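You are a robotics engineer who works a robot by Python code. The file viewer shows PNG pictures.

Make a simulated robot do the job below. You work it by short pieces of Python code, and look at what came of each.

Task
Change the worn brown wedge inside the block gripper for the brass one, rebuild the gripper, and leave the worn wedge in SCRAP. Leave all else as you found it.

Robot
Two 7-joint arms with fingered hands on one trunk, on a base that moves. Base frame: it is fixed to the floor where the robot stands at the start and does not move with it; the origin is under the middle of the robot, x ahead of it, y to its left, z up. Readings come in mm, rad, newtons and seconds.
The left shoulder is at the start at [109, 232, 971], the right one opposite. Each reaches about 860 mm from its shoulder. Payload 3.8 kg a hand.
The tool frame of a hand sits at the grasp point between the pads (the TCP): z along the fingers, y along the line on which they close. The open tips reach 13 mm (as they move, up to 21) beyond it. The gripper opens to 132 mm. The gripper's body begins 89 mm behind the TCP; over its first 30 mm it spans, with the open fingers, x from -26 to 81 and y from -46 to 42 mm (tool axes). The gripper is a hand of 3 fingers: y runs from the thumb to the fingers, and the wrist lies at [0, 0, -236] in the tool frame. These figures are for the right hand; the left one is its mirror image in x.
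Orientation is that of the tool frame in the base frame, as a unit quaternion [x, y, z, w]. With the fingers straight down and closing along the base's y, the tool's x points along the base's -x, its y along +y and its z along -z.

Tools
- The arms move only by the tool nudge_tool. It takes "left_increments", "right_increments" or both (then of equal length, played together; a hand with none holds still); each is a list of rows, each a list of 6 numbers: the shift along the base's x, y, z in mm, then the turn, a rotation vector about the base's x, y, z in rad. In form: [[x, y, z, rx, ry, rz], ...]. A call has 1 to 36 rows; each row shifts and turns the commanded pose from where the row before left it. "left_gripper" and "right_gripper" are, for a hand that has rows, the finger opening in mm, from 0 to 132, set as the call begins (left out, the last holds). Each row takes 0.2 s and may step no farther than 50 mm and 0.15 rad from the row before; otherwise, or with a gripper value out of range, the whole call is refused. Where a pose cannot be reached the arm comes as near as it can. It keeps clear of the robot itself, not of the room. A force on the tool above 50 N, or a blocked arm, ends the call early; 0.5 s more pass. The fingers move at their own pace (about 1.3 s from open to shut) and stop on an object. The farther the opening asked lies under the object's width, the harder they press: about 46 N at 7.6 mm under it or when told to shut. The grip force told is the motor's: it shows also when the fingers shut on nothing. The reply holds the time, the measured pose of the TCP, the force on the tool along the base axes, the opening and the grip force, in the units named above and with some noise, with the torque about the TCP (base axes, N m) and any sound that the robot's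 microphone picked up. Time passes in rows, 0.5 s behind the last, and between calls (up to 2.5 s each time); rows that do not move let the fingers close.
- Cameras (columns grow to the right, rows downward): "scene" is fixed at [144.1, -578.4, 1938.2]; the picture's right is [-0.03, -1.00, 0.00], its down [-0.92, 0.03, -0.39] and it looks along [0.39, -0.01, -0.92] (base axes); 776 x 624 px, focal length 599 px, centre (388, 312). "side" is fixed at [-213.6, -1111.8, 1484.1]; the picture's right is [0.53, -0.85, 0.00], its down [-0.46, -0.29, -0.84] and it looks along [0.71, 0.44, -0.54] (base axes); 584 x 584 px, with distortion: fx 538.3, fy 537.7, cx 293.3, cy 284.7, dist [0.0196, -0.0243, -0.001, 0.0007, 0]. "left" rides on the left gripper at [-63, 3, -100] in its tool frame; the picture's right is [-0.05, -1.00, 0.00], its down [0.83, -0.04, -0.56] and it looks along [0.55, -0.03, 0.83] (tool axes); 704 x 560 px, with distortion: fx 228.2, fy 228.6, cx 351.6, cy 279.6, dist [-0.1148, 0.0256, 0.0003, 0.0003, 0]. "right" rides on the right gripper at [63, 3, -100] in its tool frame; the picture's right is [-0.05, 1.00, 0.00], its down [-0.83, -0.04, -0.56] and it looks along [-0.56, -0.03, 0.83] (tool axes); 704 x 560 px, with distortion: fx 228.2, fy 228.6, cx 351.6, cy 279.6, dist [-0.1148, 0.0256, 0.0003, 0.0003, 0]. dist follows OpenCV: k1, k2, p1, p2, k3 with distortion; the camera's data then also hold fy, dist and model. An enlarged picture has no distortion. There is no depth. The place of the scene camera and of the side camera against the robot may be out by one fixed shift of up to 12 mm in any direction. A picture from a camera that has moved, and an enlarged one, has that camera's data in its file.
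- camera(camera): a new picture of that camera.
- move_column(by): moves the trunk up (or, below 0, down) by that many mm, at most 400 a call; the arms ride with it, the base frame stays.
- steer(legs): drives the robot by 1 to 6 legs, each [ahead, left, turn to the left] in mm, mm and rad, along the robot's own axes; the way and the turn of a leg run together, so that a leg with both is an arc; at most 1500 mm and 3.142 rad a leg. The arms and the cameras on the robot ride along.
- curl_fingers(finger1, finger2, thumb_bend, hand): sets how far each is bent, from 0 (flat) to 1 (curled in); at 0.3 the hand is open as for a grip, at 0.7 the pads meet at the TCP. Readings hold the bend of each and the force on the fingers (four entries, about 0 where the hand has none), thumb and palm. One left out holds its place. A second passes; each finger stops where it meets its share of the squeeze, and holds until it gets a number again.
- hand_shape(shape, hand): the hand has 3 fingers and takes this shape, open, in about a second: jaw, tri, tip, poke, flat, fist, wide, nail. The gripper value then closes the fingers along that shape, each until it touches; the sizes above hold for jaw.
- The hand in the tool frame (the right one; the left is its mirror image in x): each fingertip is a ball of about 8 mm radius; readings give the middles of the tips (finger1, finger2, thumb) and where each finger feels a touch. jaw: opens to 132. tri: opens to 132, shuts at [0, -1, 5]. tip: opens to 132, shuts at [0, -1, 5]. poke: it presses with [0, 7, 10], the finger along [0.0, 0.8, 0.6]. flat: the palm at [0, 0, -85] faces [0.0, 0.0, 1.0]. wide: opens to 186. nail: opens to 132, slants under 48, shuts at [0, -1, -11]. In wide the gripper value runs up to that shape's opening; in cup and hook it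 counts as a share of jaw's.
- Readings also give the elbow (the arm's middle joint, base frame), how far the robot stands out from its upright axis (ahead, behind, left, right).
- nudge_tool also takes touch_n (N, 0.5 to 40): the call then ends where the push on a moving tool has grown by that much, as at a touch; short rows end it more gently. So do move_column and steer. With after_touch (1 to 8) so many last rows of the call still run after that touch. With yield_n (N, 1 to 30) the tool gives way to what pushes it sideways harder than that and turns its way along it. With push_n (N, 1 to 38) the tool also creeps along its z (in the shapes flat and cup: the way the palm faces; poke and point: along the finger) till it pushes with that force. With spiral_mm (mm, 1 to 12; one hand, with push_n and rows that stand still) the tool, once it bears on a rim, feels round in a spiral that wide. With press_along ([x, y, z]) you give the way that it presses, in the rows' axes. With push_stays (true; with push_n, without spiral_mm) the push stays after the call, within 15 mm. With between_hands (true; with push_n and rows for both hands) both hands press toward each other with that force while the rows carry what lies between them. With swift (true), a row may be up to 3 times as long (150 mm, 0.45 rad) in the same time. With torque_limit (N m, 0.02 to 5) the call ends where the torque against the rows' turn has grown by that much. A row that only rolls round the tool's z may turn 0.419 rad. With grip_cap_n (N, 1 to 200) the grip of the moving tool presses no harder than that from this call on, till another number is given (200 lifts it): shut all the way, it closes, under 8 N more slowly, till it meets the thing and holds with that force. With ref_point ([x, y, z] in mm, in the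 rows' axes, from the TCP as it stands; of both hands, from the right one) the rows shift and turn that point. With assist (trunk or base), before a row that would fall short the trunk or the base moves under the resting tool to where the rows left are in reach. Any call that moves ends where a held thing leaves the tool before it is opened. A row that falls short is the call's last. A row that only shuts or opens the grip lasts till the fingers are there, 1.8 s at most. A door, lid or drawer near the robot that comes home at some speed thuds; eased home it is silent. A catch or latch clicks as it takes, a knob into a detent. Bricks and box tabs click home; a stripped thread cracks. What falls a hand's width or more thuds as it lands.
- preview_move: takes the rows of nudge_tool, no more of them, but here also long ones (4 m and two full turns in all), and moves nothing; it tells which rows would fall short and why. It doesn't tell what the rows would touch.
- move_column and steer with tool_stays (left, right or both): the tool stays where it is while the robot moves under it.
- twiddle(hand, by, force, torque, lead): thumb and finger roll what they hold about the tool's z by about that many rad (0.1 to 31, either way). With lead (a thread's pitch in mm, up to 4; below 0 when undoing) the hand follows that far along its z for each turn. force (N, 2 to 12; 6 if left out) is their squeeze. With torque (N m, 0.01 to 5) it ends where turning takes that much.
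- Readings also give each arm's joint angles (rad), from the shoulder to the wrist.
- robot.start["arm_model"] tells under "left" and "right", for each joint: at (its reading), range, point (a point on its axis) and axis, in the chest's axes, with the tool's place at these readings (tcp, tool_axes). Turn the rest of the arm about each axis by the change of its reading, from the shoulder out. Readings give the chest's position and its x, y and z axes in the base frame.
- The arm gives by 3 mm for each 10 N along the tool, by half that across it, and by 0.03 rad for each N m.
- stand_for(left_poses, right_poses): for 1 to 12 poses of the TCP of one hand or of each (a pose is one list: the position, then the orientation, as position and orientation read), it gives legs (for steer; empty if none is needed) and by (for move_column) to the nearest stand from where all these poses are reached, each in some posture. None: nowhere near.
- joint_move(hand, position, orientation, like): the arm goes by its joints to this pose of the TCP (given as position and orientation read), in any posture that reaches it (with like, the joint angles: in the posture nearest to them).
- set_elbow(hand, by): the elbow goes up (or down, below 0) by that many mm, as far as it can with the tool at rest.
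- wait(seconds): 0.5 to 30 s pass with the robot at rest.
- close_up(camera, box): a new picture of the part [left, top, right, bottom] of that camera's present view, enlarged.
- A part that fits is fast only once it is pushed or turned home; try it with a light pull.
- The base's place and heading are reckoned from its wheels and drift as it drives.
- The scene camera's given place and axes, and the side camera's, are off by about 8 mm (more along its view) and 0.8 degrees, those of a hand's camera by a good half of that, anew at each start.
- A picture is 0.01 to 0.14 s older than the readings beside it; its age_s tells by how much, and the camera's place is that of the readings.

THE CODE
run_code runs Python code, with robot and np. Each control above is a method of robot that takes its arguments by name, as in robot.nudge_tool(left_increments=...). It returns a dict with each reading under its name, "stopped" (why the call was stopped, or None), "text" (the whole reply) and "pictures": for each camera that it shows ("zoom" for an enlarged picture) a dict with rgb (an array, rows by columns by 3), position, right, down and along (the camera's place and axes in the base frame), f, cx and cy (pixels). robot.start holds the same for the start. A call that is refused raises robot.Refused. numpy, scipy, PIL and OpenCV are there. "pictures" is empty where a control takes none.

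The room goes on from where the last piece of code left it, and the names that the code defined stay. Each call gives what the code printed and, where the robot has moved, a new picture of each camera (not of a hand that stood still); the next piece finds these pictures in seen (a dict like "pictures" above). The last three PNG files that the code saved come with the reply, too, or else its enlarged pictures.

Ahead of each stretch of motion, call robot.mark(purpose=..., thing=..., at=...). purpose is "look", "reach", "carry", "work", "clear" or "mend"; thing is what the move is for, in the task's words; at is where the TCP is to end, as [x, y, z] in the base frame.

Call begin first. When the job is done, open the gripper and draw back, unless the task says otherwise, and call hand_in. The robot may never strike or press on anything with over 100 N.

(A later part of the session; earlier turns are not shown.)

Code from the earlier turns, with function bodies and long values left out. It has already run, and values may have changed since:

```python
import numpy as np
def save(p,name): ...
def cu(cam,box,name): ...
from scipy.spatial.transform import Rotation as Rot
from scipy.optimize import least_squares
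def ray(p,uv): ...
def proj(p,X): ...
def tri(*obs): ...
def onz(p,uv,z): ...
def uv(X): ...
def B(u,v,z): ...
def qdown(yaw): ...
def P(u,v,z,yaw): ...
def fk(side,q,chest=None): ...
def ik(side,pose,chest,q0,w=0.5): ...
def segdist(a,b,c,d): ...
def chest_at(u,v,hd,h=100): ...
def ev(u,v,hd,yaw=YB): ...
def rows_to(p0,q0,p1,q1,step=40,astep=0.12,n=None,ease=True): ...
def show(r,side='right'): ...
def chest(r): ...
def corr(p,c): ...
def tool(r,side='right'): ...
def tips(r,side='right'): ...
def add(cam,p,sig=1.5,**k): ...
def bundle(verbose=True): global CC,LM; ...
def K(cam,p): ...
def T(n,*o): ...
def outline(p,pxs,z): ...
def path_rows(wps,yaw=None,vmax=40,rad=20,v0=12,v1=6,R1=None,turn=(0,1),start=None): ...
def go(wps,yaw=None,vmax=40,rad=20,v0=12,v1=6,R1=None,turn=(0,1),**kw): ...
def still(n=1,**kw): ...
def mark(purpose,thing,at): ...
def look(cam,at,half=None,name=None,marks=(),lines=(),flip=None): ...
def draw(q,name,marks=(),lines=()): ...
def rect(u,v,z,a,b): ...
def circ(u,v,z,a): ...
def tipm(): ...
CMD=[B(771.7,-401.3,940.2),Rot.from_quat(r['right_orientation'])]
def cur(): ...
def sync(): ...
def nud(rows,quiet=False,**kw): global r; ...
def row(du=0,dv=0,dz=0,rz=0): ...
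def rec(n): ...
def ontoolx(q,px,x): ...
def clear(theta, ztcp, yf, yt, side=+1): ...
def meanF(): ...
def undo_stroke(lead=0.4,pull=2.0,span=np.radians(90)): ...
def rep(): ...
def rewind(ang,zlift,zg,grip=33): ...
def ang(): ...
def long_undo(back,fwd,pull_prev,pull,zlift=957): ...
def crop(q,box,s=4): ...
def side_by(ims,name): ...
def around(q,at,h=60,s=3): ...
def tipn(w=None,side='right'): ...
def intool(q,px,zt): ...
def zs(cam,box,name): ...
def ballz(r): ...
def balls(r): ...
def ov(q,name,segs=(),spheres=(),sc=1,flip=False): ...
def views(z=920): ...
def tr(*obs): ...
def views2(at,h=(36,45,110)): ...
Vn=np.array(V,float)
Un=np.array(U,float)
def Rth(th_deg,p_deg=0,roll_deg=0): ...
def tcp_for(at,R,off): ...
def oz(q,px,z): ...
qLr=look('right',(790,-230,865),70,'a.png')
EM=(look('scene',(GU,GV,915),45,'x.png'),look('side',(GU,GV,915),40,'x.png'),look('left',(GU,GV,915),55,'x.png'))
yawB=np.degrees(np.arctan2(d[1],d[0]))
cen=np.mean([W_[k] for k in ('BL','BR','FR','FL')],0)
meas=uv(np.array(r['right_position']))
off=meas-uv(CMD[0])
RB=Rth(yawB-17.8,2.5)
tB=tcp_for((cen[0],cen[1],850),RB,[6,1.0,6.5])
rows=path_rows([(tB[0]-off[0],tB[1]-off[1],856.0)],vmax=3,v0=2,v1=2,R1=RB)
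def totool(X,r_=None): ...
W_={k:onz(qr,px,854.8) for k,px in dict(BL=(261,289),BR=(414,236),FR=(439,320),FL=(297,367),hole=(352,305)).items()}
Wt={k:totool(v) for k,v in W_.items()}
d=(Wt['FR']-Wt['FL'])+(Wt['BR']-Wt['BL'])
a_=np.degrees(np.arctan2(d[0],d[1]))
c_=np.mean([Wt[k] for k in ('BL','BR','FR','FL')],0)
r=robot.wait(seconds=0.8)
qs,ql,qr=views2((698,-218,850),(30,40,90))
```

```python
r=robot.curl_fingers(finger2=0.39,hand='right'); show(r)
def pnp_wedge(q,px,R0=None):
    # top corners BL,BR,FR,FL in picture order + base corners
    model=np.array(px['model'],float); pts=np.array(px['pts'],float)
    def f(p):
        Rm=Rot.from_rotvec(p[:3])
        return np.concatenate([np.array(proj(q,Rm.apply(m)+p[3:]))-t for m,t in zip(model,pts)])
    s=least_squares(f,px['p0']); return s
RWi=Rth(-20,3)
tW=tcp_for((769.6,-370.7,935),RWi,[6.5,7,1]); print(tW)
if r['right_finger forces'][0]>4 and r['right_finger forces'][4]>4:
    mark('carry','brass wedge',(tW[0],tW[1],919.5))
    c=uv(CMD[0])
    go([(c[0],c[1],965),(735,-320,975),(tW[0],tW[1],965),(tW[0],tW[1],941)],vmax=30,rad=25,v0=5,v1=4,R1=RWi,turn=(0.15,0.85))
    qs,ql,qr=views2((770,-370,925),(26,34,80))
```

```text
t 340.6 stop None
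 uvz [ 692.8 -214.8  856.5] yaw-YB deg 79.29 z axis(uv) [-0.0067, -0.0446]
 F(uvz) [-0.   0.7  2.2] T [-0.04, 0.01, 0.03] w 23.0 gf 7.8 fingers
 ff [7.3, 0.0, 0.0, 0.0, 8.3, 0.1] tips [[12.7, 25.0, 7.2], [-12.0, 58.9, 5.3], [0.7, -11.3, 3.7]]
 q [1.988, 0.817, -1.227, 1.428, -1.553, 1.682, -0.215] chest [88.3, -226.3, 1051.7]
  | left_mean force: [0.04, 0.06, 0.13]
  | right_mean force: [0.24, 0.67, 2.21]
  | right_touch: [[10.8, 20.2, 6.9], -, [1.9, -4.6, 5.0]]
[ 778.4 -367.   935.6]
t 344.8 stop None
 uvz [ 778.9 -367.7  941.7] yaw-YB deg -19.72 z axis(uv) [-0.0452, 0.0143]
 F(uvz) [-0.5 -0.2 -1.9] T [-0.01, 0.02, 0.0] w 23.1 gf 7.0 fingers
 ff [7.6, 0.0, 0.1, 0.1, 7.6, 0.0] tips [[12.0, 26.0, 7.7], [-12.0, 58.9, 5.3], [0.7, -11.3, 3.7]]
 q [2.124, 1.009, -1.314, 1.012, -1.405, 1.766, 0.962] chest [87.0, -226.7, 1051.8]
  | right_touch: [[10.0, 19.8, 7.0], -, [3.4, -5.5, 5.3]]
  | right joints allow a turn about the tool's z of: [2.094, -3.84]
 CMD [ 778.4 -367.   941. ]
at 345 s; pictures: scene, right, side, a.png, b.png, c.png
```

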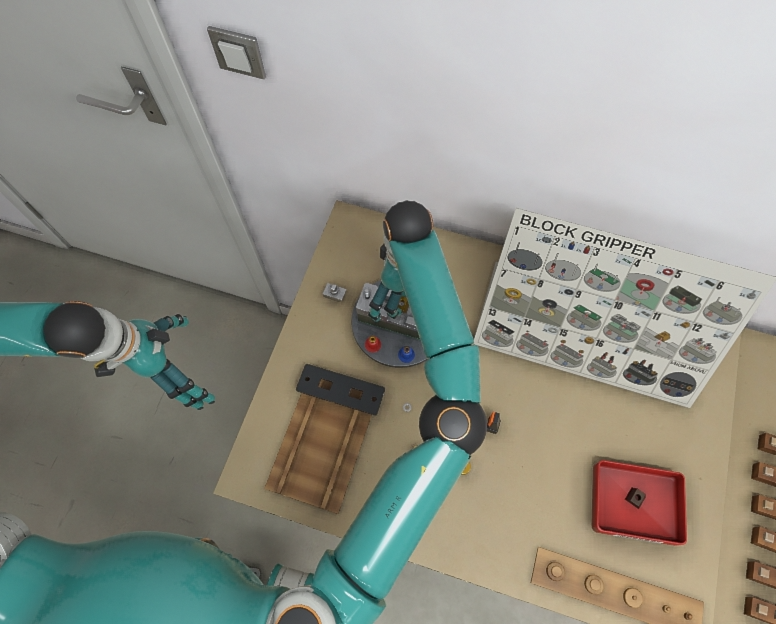

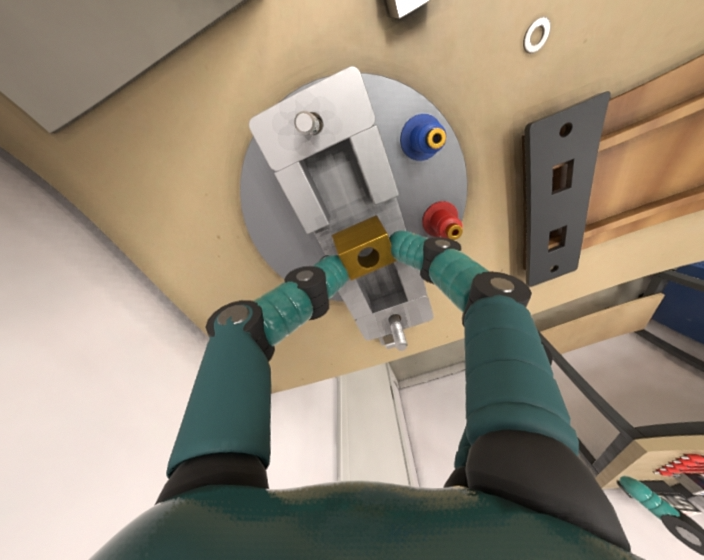

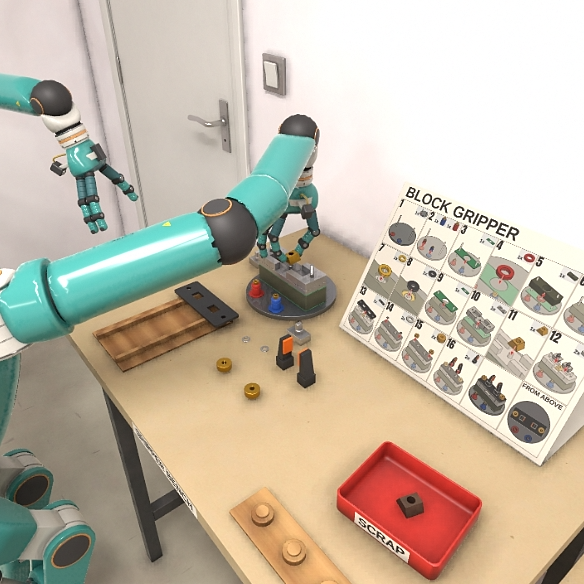

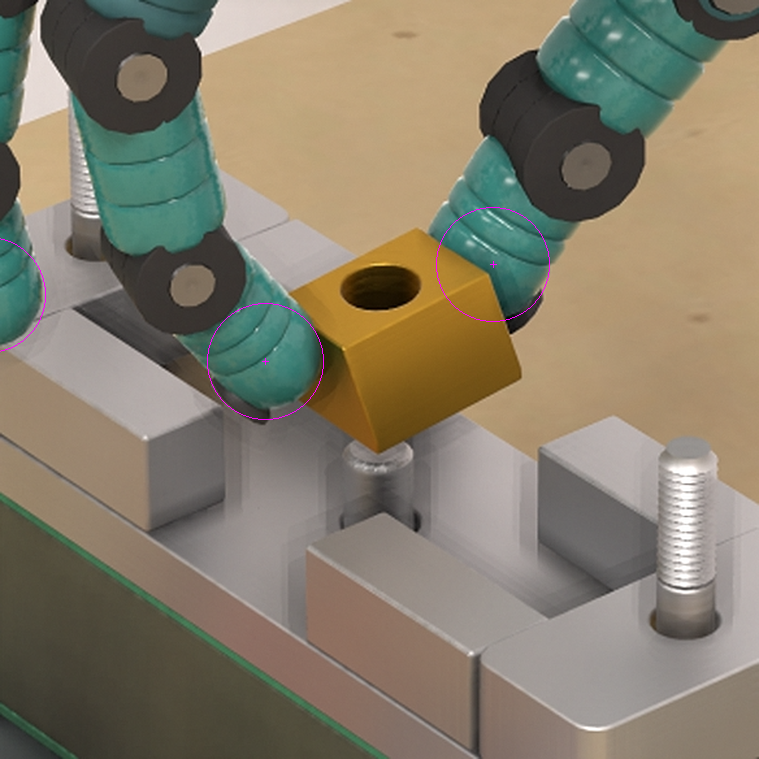

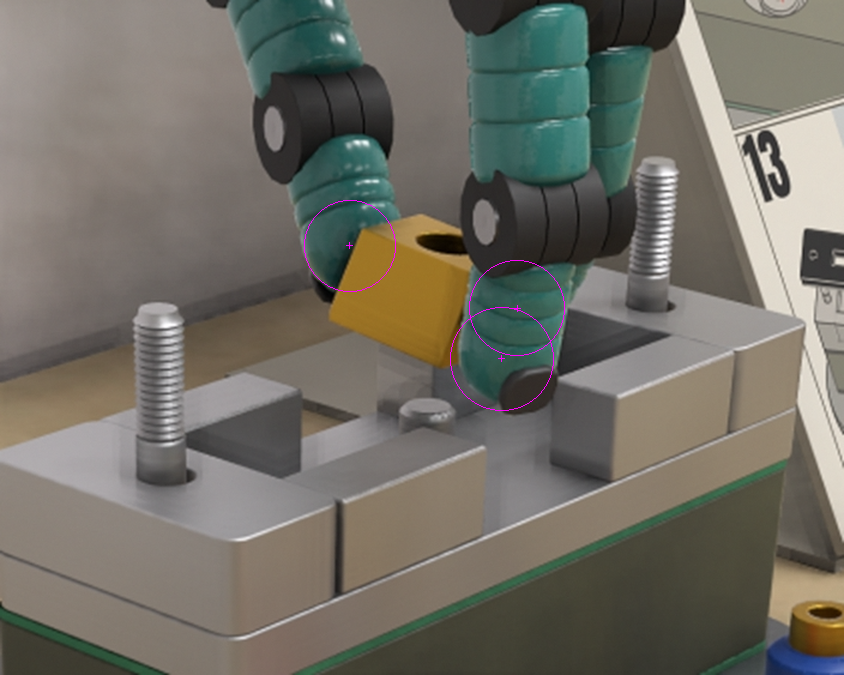

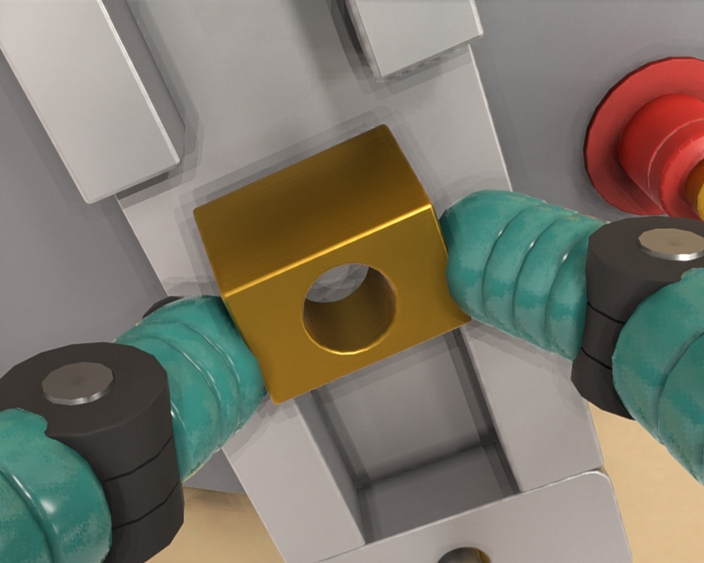

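```python
def S_(p,sc=1.3): return (p[0]/sc,p[1]/sc)
def L_(p,sc=1.2): return (703-p[0]/sc+0.0,562-p[1]/sc+0.0)
WM=dict(tBL=(13,8,14.6),tBR=(13,-8,14.6),tFR=(-13,-8,14.6),tFL=(-13,8,14.6),h=(0,0,14.6),bBL=(13,14,0.3),bBR=(13,-14,0.3),bFR=(-13,-14,0.3),bFL=(-13,14,0.3))
def fitpose(model,obs,p0,free=()):
    # pose in bench coords: rotvec(deg) + position; cameras named in free get a free 3d shift (prior 2 mm), fixed by 'world' points
    def f(p):
        Rm=Rot.from_rotvec(np.radians(p[:3])); res=[]
        for q,pts,world,i in obs:
            sh=p[6+3*i:9+3*i] if i is not None else np.zeros(3)
            X0=B(*p[3:6]); sc=q['f']/np.dot(X0-np.array(q['position']),np.array(q['along']))
            for k,px in pts.items():
                res+=list((np.array(proj(q,B(*(Rm.apply(model[k])+p[3:6]+sh))))-px)/sc)
            for X,px in world:
                res+=list((np.array(proj(q,B(*(np.array(X)+sh))))-px)/sc)
            if i is not None: res+=list(sh*0.08)
        return np.array(res)
    n=len([1 for o in obs if o[3] is not None])
    s=least_squares(f,list(p0)+[0]*(3*n)); return s.x, np.sqrt(np.mean(s.fun**2)), s.fun
GC=dict(RBo=(797.5,-389.0,917.4),RBi=(783.6,-389.0,917.4),RFi=(755.9,-389.0,917.4),RFo=(742.0,-389.0,917.4),LBo=(797.6,-352.4,917.4),LBi=(783.6,-352.4,917.4),LFi=(755.9,-352.4,917.4),LFo=(742.0,-352.4,917.4),LeB=(783.6,-316.8,917.4),LeF=(755.9,-316.8,917.4),ReB=(783.6,-424.6,917.4),ReF=(755.9,-424.6,917.4))
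obs=[(qs,{k:S_(v) for k,v in dict(tBL=(416,227),tBR=(487,274),tFR=(345,346),h=(380,287),bFR=(379,452),bBR=(521,376)).items()},[],None),
     (ql,{k:L_(v) for k,v in dict(tBL=(362,229),tBR=(420,214),bBL=(329,318),bFL=(440,366)).items()},[],None),
     (qr,dict(tBR=(223,294),tFR=(433,204),tFL=(470,320),tBL=(274,402),bBR=(194,211),bFR=(386,124),h=(350,308)),[(GC['RBo'],(85,203)),(GC['RBi'],(180,160)),(GC['RFi'],(381,77)),(GC['RFo'],(484,31)),(GC['LeB'],(365,541)),(GC['LeF'],(519,491))],0)]
x,rms,fu=fitpose(WM,obs,[0,0,0,770,-370,924]); print(np.round(x,2),rms)
print('rod',tr((qs,S_((378,455))),(ql,L_((427,406)))))
```

```text
[   1.1   -5.5   -0.2  769.5 -372.6  927.2    1.1   -2.    -1.9] 0.2763790865573165
rod (array([ 769. , -371.2,  913.6]), [[0.4, -0.9], [-0.4, -0.7]])
at 345 s; pictures: none, as the robot has not moved
```

```python
def vec(d): return d[0]*Un+d[1]*Vn+np.array([0,0,d[2]])
def adjust(dpos,drot,about,n=4,**kw):
    # turn by drot (deg, bench axes) about a bench point and shift that point by dpos
    A=B(*about); P0=np.array(r['right_position'],float); rv=np.radians(vec(drot)); rows=[]; prev=P0
    for i in range(1,n+1):
        s=i/n; P=A+Rot.from_rotvec(rv*s).apply(P0-A)+vec(dpos)*s
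        rows.append([float(a) for a in list(P-prev)+list(rv/n)]); prev=P
    return nud(rows,**kw)
adjust((769.1-x[3],-371.0-x[4],-9.5),(-x[0],-x[1],-x[2]),x[3:6],4)
qs,ql,qr=views2((770,-370,920),(26,34,80))
```

```text
t 346.0 stop None
 uvz [ 779.1 -364.4  931.9] yaw-YB deg -20.04 z axis(uv) [-0.1454, -0.0063]
 F(uvz) [-0.4  0.4 -0.4] T [-0.04, -0.02, -0.02] w 23.1 gf 7.3 fingers
 ff [7.5, 0.1, 0.0, 0.1, 7.4, 0.0] tips [[12.0, 26.0, 7.7], [-12.0, 58.9, 5.3], [0.7, -11.3, 3.7]]
 q [2.131, 0.901, -1.34, 0.813, -1.395, 1.847, 0.873] chest [87.1, -226.5, 1051.8]
  | right_touch: [[9.8, 20.0, 6.9], -, [2.3, -5.0, 4.7]]
  | right joints allow a turn about the tool's z of: [2.094, -3.84]
 CMD [ 779.3 -365.1  930.4]
at 346 s; pictures: scene, right, side, a.png, b.png, c.png
```

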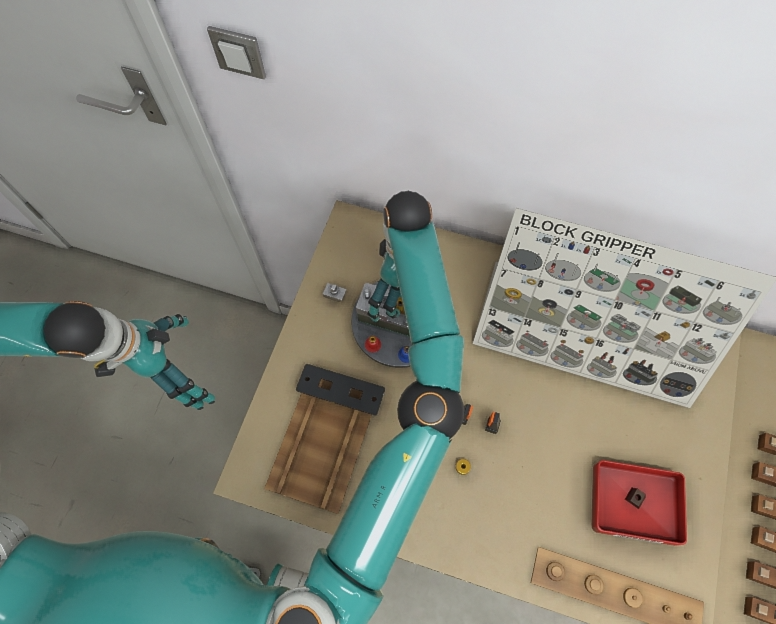

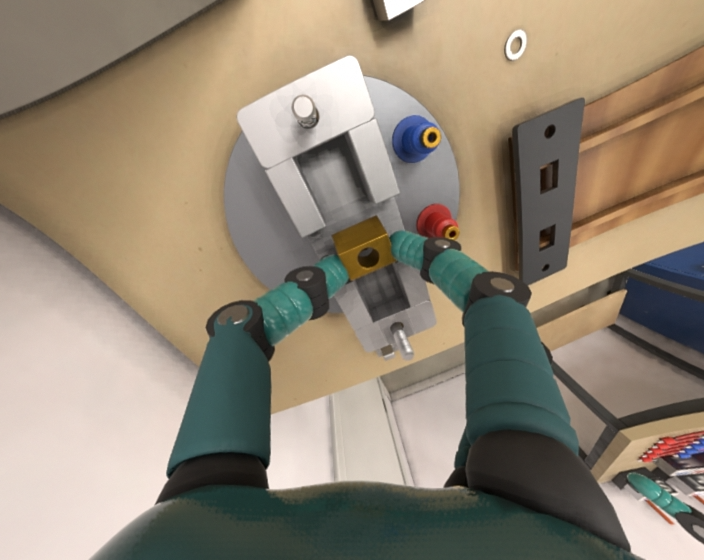

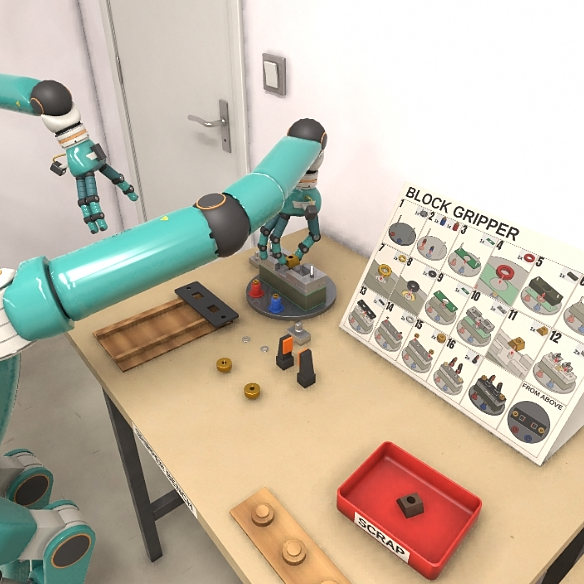

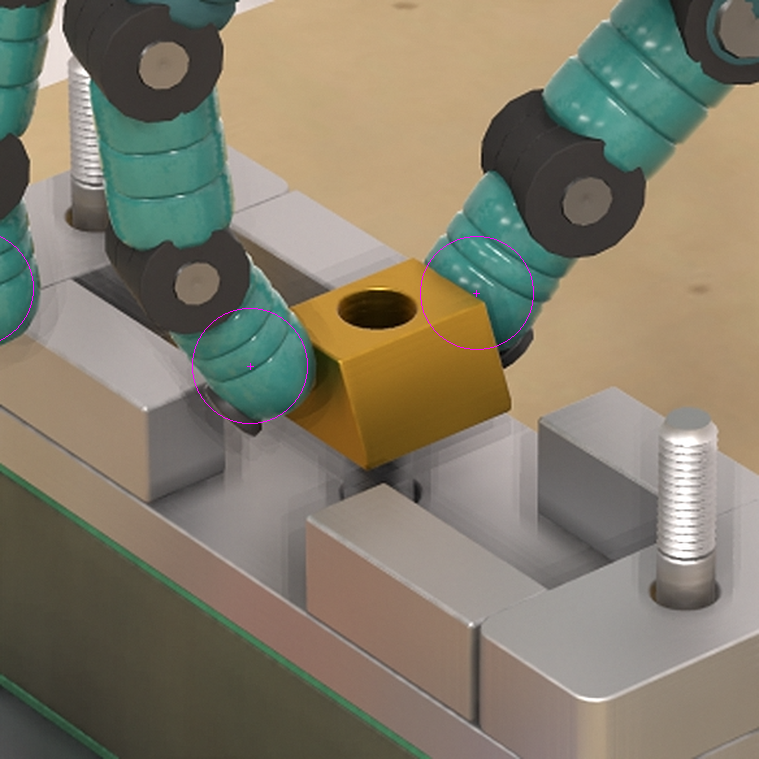

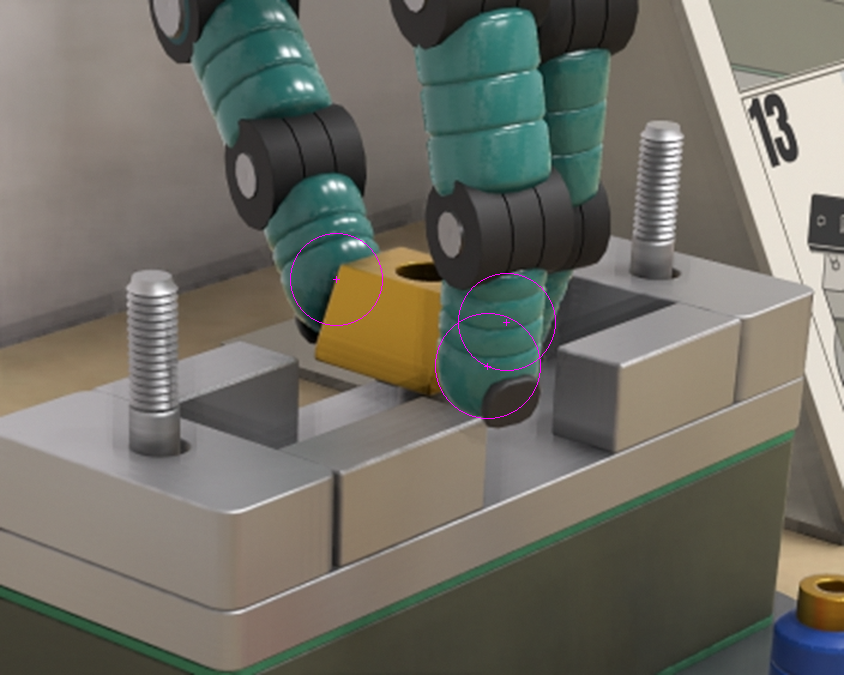

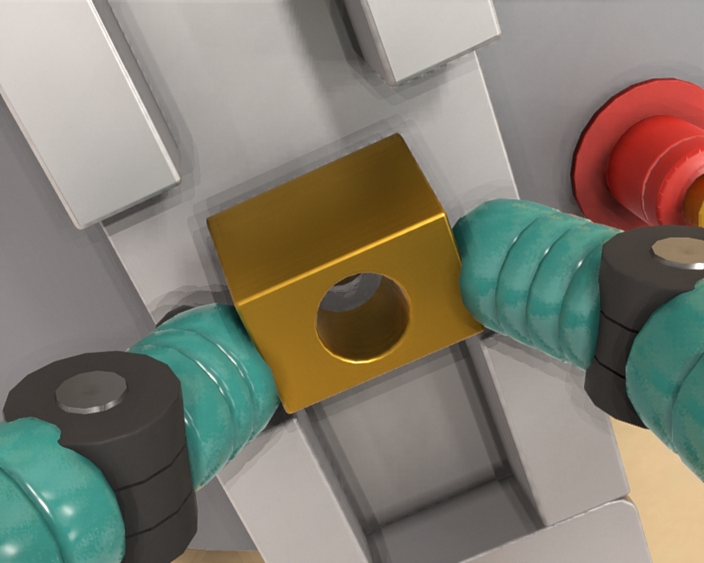

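```python
obs=[(qs,{k:S_(v) for k,v in dict(tBL=(413,258),tBR=(483,305),tFR=(340,362),h=(377,308),bFR=(367,468),bBR=(510,405)).items()},[],None),
     (ql,{k:L_(v) for k,v in dict(tBL=(341,265),tBR=(399,248),bBL=(315,356)).items()},[],None),
     (qr,dict(tBR=(236,304),tFR=(445,212),tFL=(484,329),tBL=(288,413),bBR=(207,221),bFR=(399,133),h=(362,317)),[(GC['RBo'],(78,229)),(GC['RBi'],(179,181)),(GC['RFi'],(395,83)),(GC['RFo'],(500,34)),(GC['LeF'],(545,526))],0)]
x,rms,fu=fitpose(WM,obs,[0,0,0,770,-370,918]); print(np.round(x,2),rms)
print(tr((qs,S_((381,492))),(EM[0],(393,341))))
```

```text
[   0.8    0.2    0.2  769.6 -369.8  917.2    0.3   -1.5    0.4] 0.2516467444863562
(array([ 769.3, -371.1,  902.3]), [[-0.7, 0.3], [0.4, -0.4]])
at 346 s; pictures: none, as the robot has not moved
```

```python
z0=r['right_position'][2]
nud([row(du=-0.4,dv=-1.0,dz=-1)]+[row(dz=-2)]*5+[row(dz=-1)]*6,touch_n=4)
print('sank',z0-r['right_position'][2])
qs,ql,qr=views2((770,-370,912),(26,34,80))
```

```text
t 349.0 stop stopped in row 12 (right hand): the force on the tool changed by as much as was asked; the commanded pose now lies on the row's line, as far along as the tool got
 uvz [ 779.2 -364.7  918.4] yaw-YB deg -20.2 z axis(uv) [-0.1453, -0.0061]
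 F(uvz) [ 0.1 -1.   1.3] T [0.0, 0.02, -0.03] w 18.6 gf 5.8 fingers
 ff [6.4, 0.0, 0.0, 0.1, 6.1, 0.1] tips [[12.1, 22.6, 6.4], [-12.0, 58.9, 5.3], [0.4, -8.9, 2.0]]
 q [2.105, 0.906, -1.34, 0.833, -1.398, 1.822, 0.878] chest [86.8, -226.5, 1051.8]
  | right_touch: [[10.7, 20.6, 7.1], -, [0.6, -3.9, 4.1]]
  | right joints allow a turn about the tool's z of: [2.094, -3.84]
  | stopped in row 12 (right hand): the force on the tool changed by as much as was asked; the commanded pose now lies on the row's line, as far along as the tool got
 CMD [ 779.2 -364.7  918.4]
sank 13.5
at 349 s; pictures: scene, right, side, a.png, b.png, c.png
```

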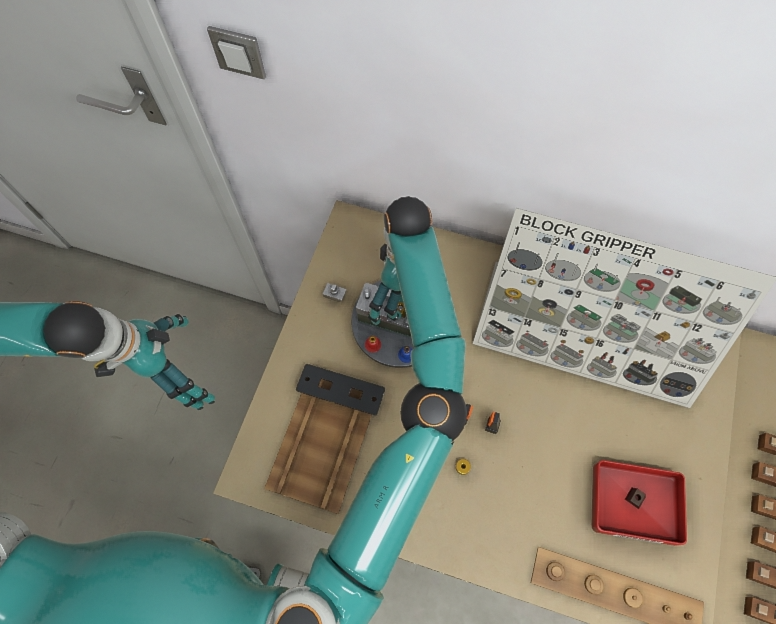

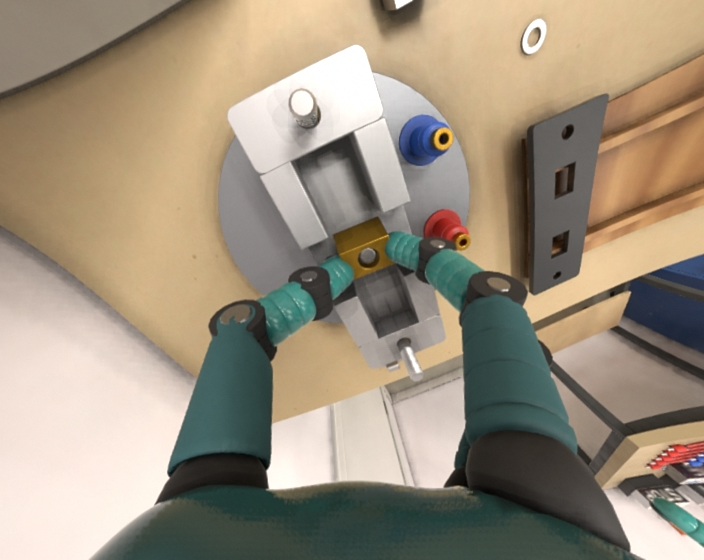

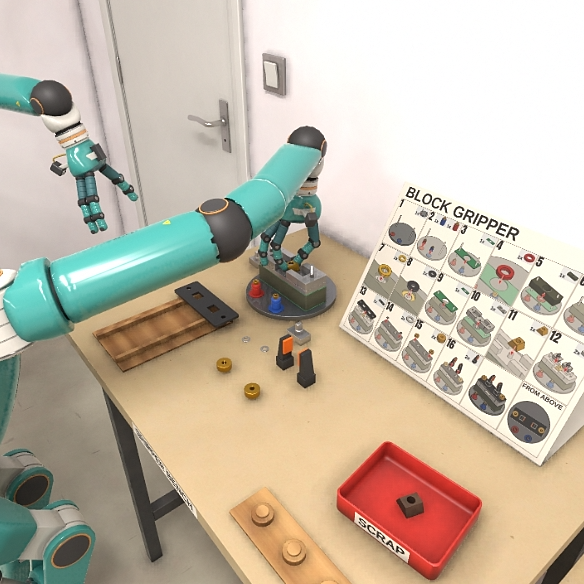

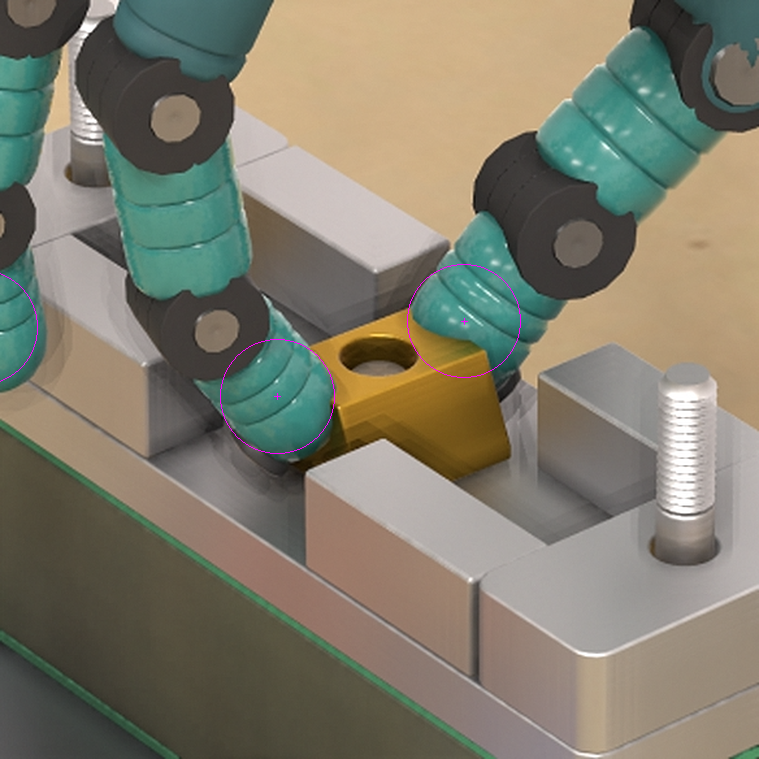

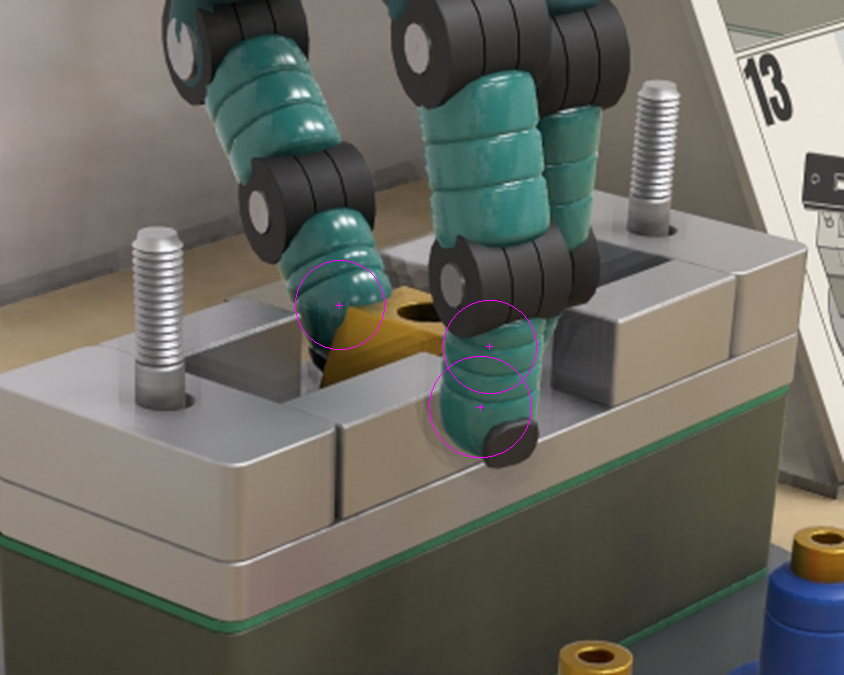

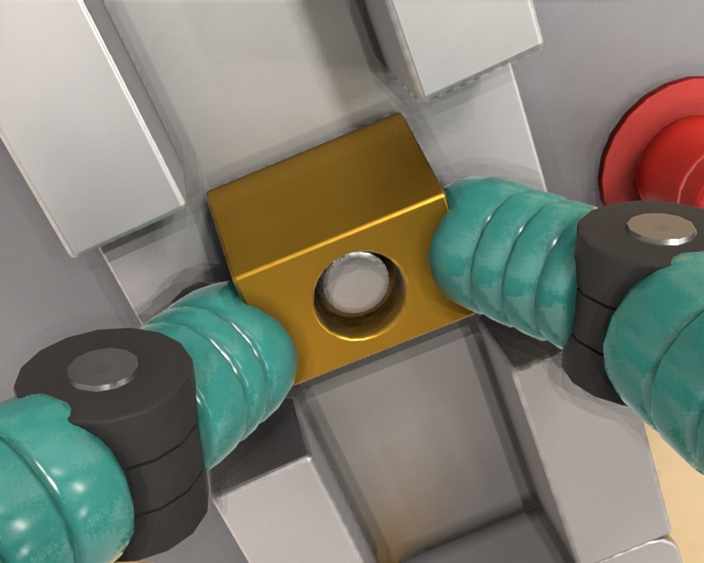

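```python
rec('brass_in')
pL=oz(qLr,(346,381),874.4); bi=oz(qLr,(327,94),853.5); fo=oz(qLr,(357,440),853.5); e1=oz(qLr,(218,290),853.5); e2=oz(qLr,(460,158),853.5); e3=oz(qLr,(476,260),853.5); e4=oz(qLr,(200,379),853.5)
print(pL,bi,fo,e1,e2,e3,e4)
a1=np.degrees(np.arctan2(*(e1-bi)[[1,0]]))-90; a2=np.degrees(np.arctan2(*(fo-e3)[[1,0]]))-90; a3=np.degrees(np.arctan2(*(bi-e2)[[1,0]])); a4=np.degrees(np.arctan2(*(e4-fo)[[1,0]])); print(a1,a2,a3,a4)
ySL=np.mean([a1,a2,a3,a4])
mark('clear','brass wedge',(779,-364.7,960))
nud([row(),row(),row(dz=5),row(dz=12),row(dz=22)],grip=90)
qs=look('side',(770,-370,912),26,'a.png')
RSL=Rth(ySL+29.5,2)
tL=tcp_for((pL[0],pL[1]+0.5,868.8),RSL,[-6,0.5,4.5]); print(tL)
mark('reach','left slider',tuple(tL))
go([(779,-364.7,985),(tL[0],tL[1],985),(tL[0],tL[1],897)],vmax=40,rad=25,v0=22,R1=RSL,turn=(0.05,0.7),grip=26,grip_cap_n=10)
qr=look('right',(790,-228,868),80,'c.png'); ql=look('left',(790,-228,868),50,'b.png')
```

```text
[ 787.9 -223.7  874.4] [ 799.8 -245.1  853.5] [ 775.2 -203.2  853.5] [ 801.2 -216.8  853.5] [ 782.6 -244.7  853.5] [ 774.2 -233.9  853.5] [ 798.2 -203.6  853.5]
-2.832111373006171 -1.865652391832512 -1.332219853869663 -0.9963478965049396
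t 353.1 stop None
 uvz [ 780.  -364.8  956.9] yaw-YB deg -20.2 z axis(uv) [-0.1453, -0.0061]
 F(uvz) [ 0.1 -0.1  0.3] T [0.01, 0.01, 0.01] w 92.0 gf 0.0 jaw
 ff [0.0, 0.0, 0.0, 0.0, 0.0, 0.0] tips [[12.2, 53.5, 4.9], [-11.6, 53.0, 5.2], [-0.1, -53.4, 3.6]]
 q [2.173, 0.887, -1.337, 0.763, -1.398, 1.892, 0.85] chest [86.9, -226.6, 1051.8]
  | right joints allow a turn about the tool's z of: [2.094, -3.84]
 CMD [ 779.2 -364.7  957.4]
[ 791.3 -228.2  873.3]
t 355.7 stop None
 uvz [ 791.6 -228.9  895.4] yaw-YB deg 27.64 z axis(uv) [-0.0352, -0.0183]
 F(uvz) [ 0.7 -0.2  0. ] T [0.0, 0.0, -0.03] w 25.3 gf 0.0 jaw
 ff [0.0, 0.0, 0.0, 0.0, 0.0, 0.0] tips [[11.8, 20.8, 4.8], [-12.5, 20.4, 5.3], [0.1, -22.3, 3.8]]
 q [2.14, 0.613, -1.335, 0.71, -1.48, 1.703, 0.204] chest [86.9, -226.6, 1051.8]
  | right joints allow a turn about the tool's z of: [2.793, -3.142]
 CMD [ 791.3 -228.2  897. ]
at 356 s; pictures: scene, right, side, a.png, c.png, b.png
```

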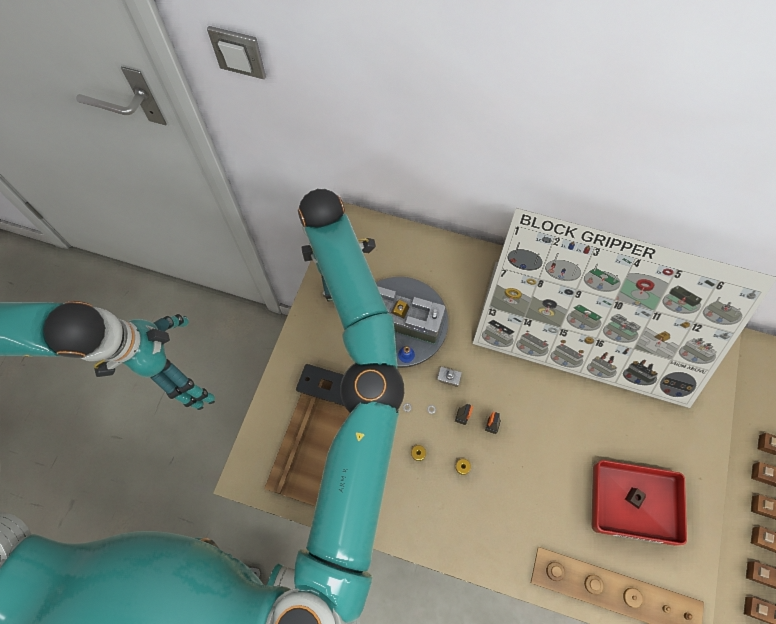

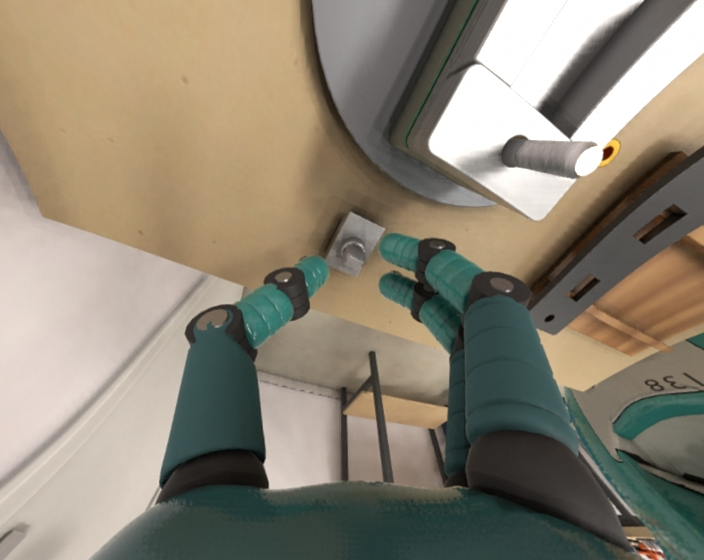

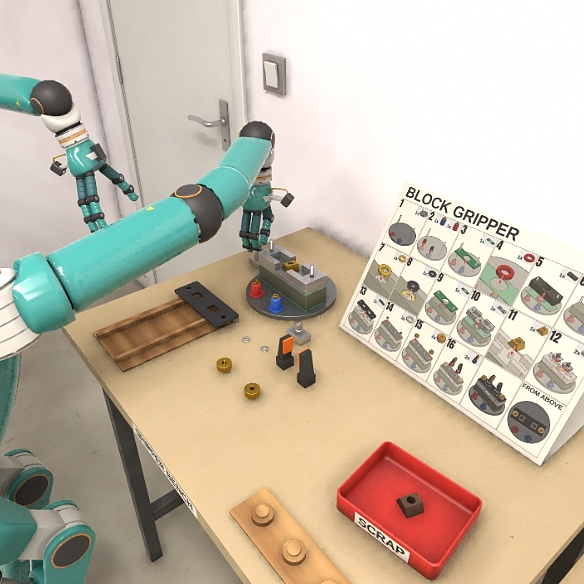

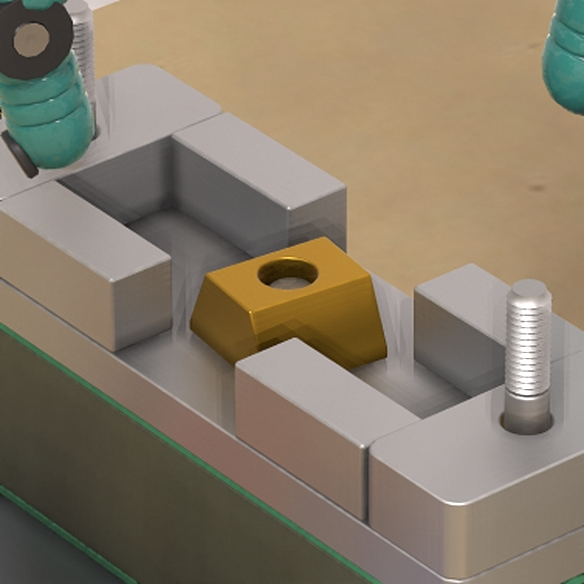

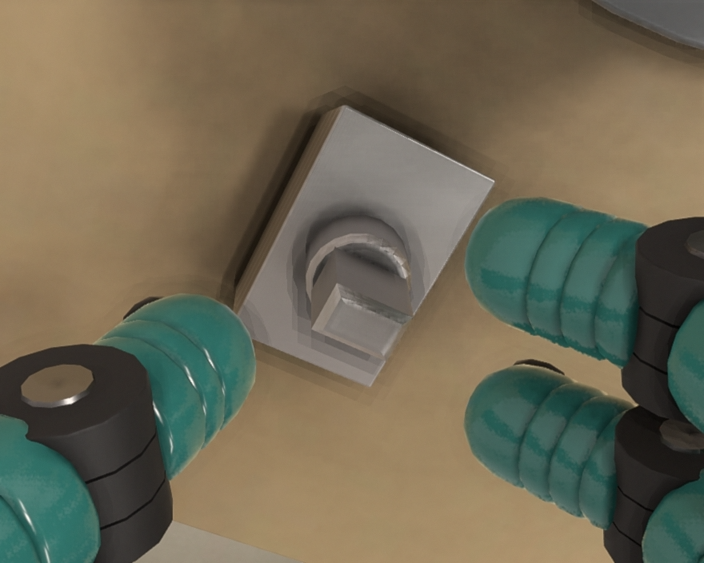

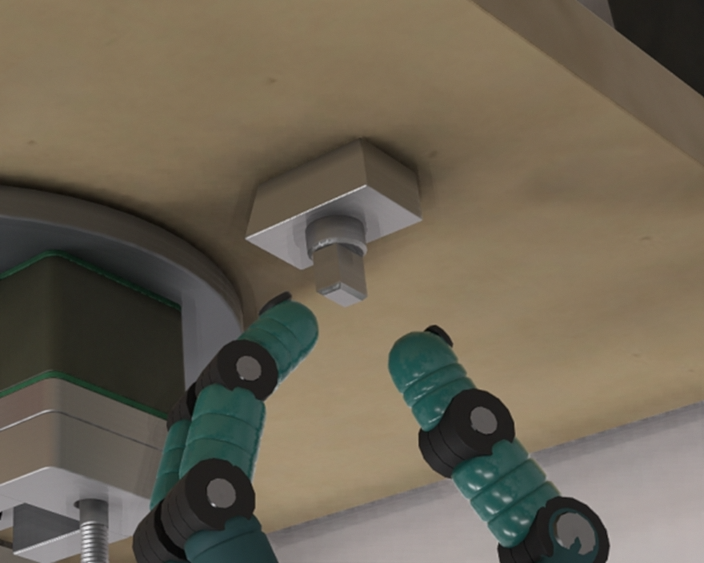

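```python
pL=oz(qr,(359,321),874.4); bi=oz(qr,(343,106),853.5); fi=oz(qr,(494,182),853.5); fo=oz(qr,(371,386),853.5)
print(pL,bi,fi,fo,(bi+fo)/2, np.linalg.norm(bi-fo))
ySL=np.mean([np.degrees(np.arctan2(*(bi-fi)[[1,0]])),np.degrees(np.arctan2(*(fo-fi)[[1,0]]))-90]); print(ySL)
meas=uv(np.array(r['right_position'])); off=meas-uv(CMD[0]); print(off)
RSL=Rth(ySL+29.5,2)
pc=((bi+fo)/2+pL)/2
tL=tcp_for((pc[0],pc[1]+0.6,868.8),RSL,[-6,0.3,4.5]); print(tL)
go([(tL[0]-off[0],tL[1]-off[1],874.4)],vmax=10,v0=6,v1=3,R1=RSL)
print(ballz(r))
nud([row()]*5,grip=0,grip_cap_n=12)
print(ballz(r))
qs,ql,qr=views2((790,-226,865),(30,40,80))
```

```text
[ 788.2 -226.3  874.4] [ 799.8 -247.3  853.5] [ 774.1 -246.4  853.5] [ 775.2 -205.8  853.5] [ 787.5 -226.6  853.5] 48.24323786811987
-1.778808202030537
[ 0.3 -0.7 -1.6]
[ 791.  -230.9  873.3]
t 356.7 stop None
 uvz [ 790.1 -231.   872.1] yaw-YB deg 27.64 z axis(uv) [-0.0345, -0.0165]
 F(uvz) [ 0.7 -0.4  0.2] T [-0.03, 0.01, -0.02] w 25.3 gf 0.1 jaw
 ff [0.0, 0.0, 0.1, 0.0, 0.0, 0.1] tips [[11.8, 20.8, 4.8], [-12.5, 20.4, 5.3], [0.1, -22.3, 3.8]]
 q [2.101, 0.625, -1.339, 0.754, -1.487, 1.665, 0.223] chest [87.0, -226.7, 1051.8]
  | right joints allow a turn about the tool's z of: [2.793, -3.142]
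 CMD [ 790.7 -230.2  874.4]
[[ 777.  -251.2  868.1]
 [ 766.1 -229.5  867.6]
 [ 809.8 -220.8  867.5]]
t 358.5 stop None
 uvz [ 789.9 -230.8  872.5] yaw-YB deg 27.64 z axis(uv) [-0.0371, -0.0176]
 F(uvz) [ 0.4 -0.2  0.9] T [0.04, 0.05, 0.0] w 4.6 gf 5.4 jaw
 ff [0.0, 4.0, 0.0, 0.0, 3.8, 0.1] tips [[11.7, 5.1, 3.0], [-12.4, 11.2, 6.3], [-0.1, -11.4, 4.1]]
 q [2.101, 0.625, -1.339, 0.752, -1.487, 1.667, 0.223] chest [86.9, -226.6, 1051.8]
  | left_mean force: [0.03, 0.12, -0.07]
  | right_mean force: [-0.02, -0.12, 0.02]
  | right_touch: [-, [-8.8, 6.3, 6.2], [-3.9, -4.7, 3.6]]
  | right joints allow a turn about the tool's z of: [2.793, -3.142]
 CMD [ 790.7 -230.2  874.4]
[[ 790.7 -243.5  869.7]
 [ 774.  -225.1  866.7]
 [ 799.8 -225.5  867.9]]
at 359 s; pictures: scene, right, side, a.png, b.png, c.png
```

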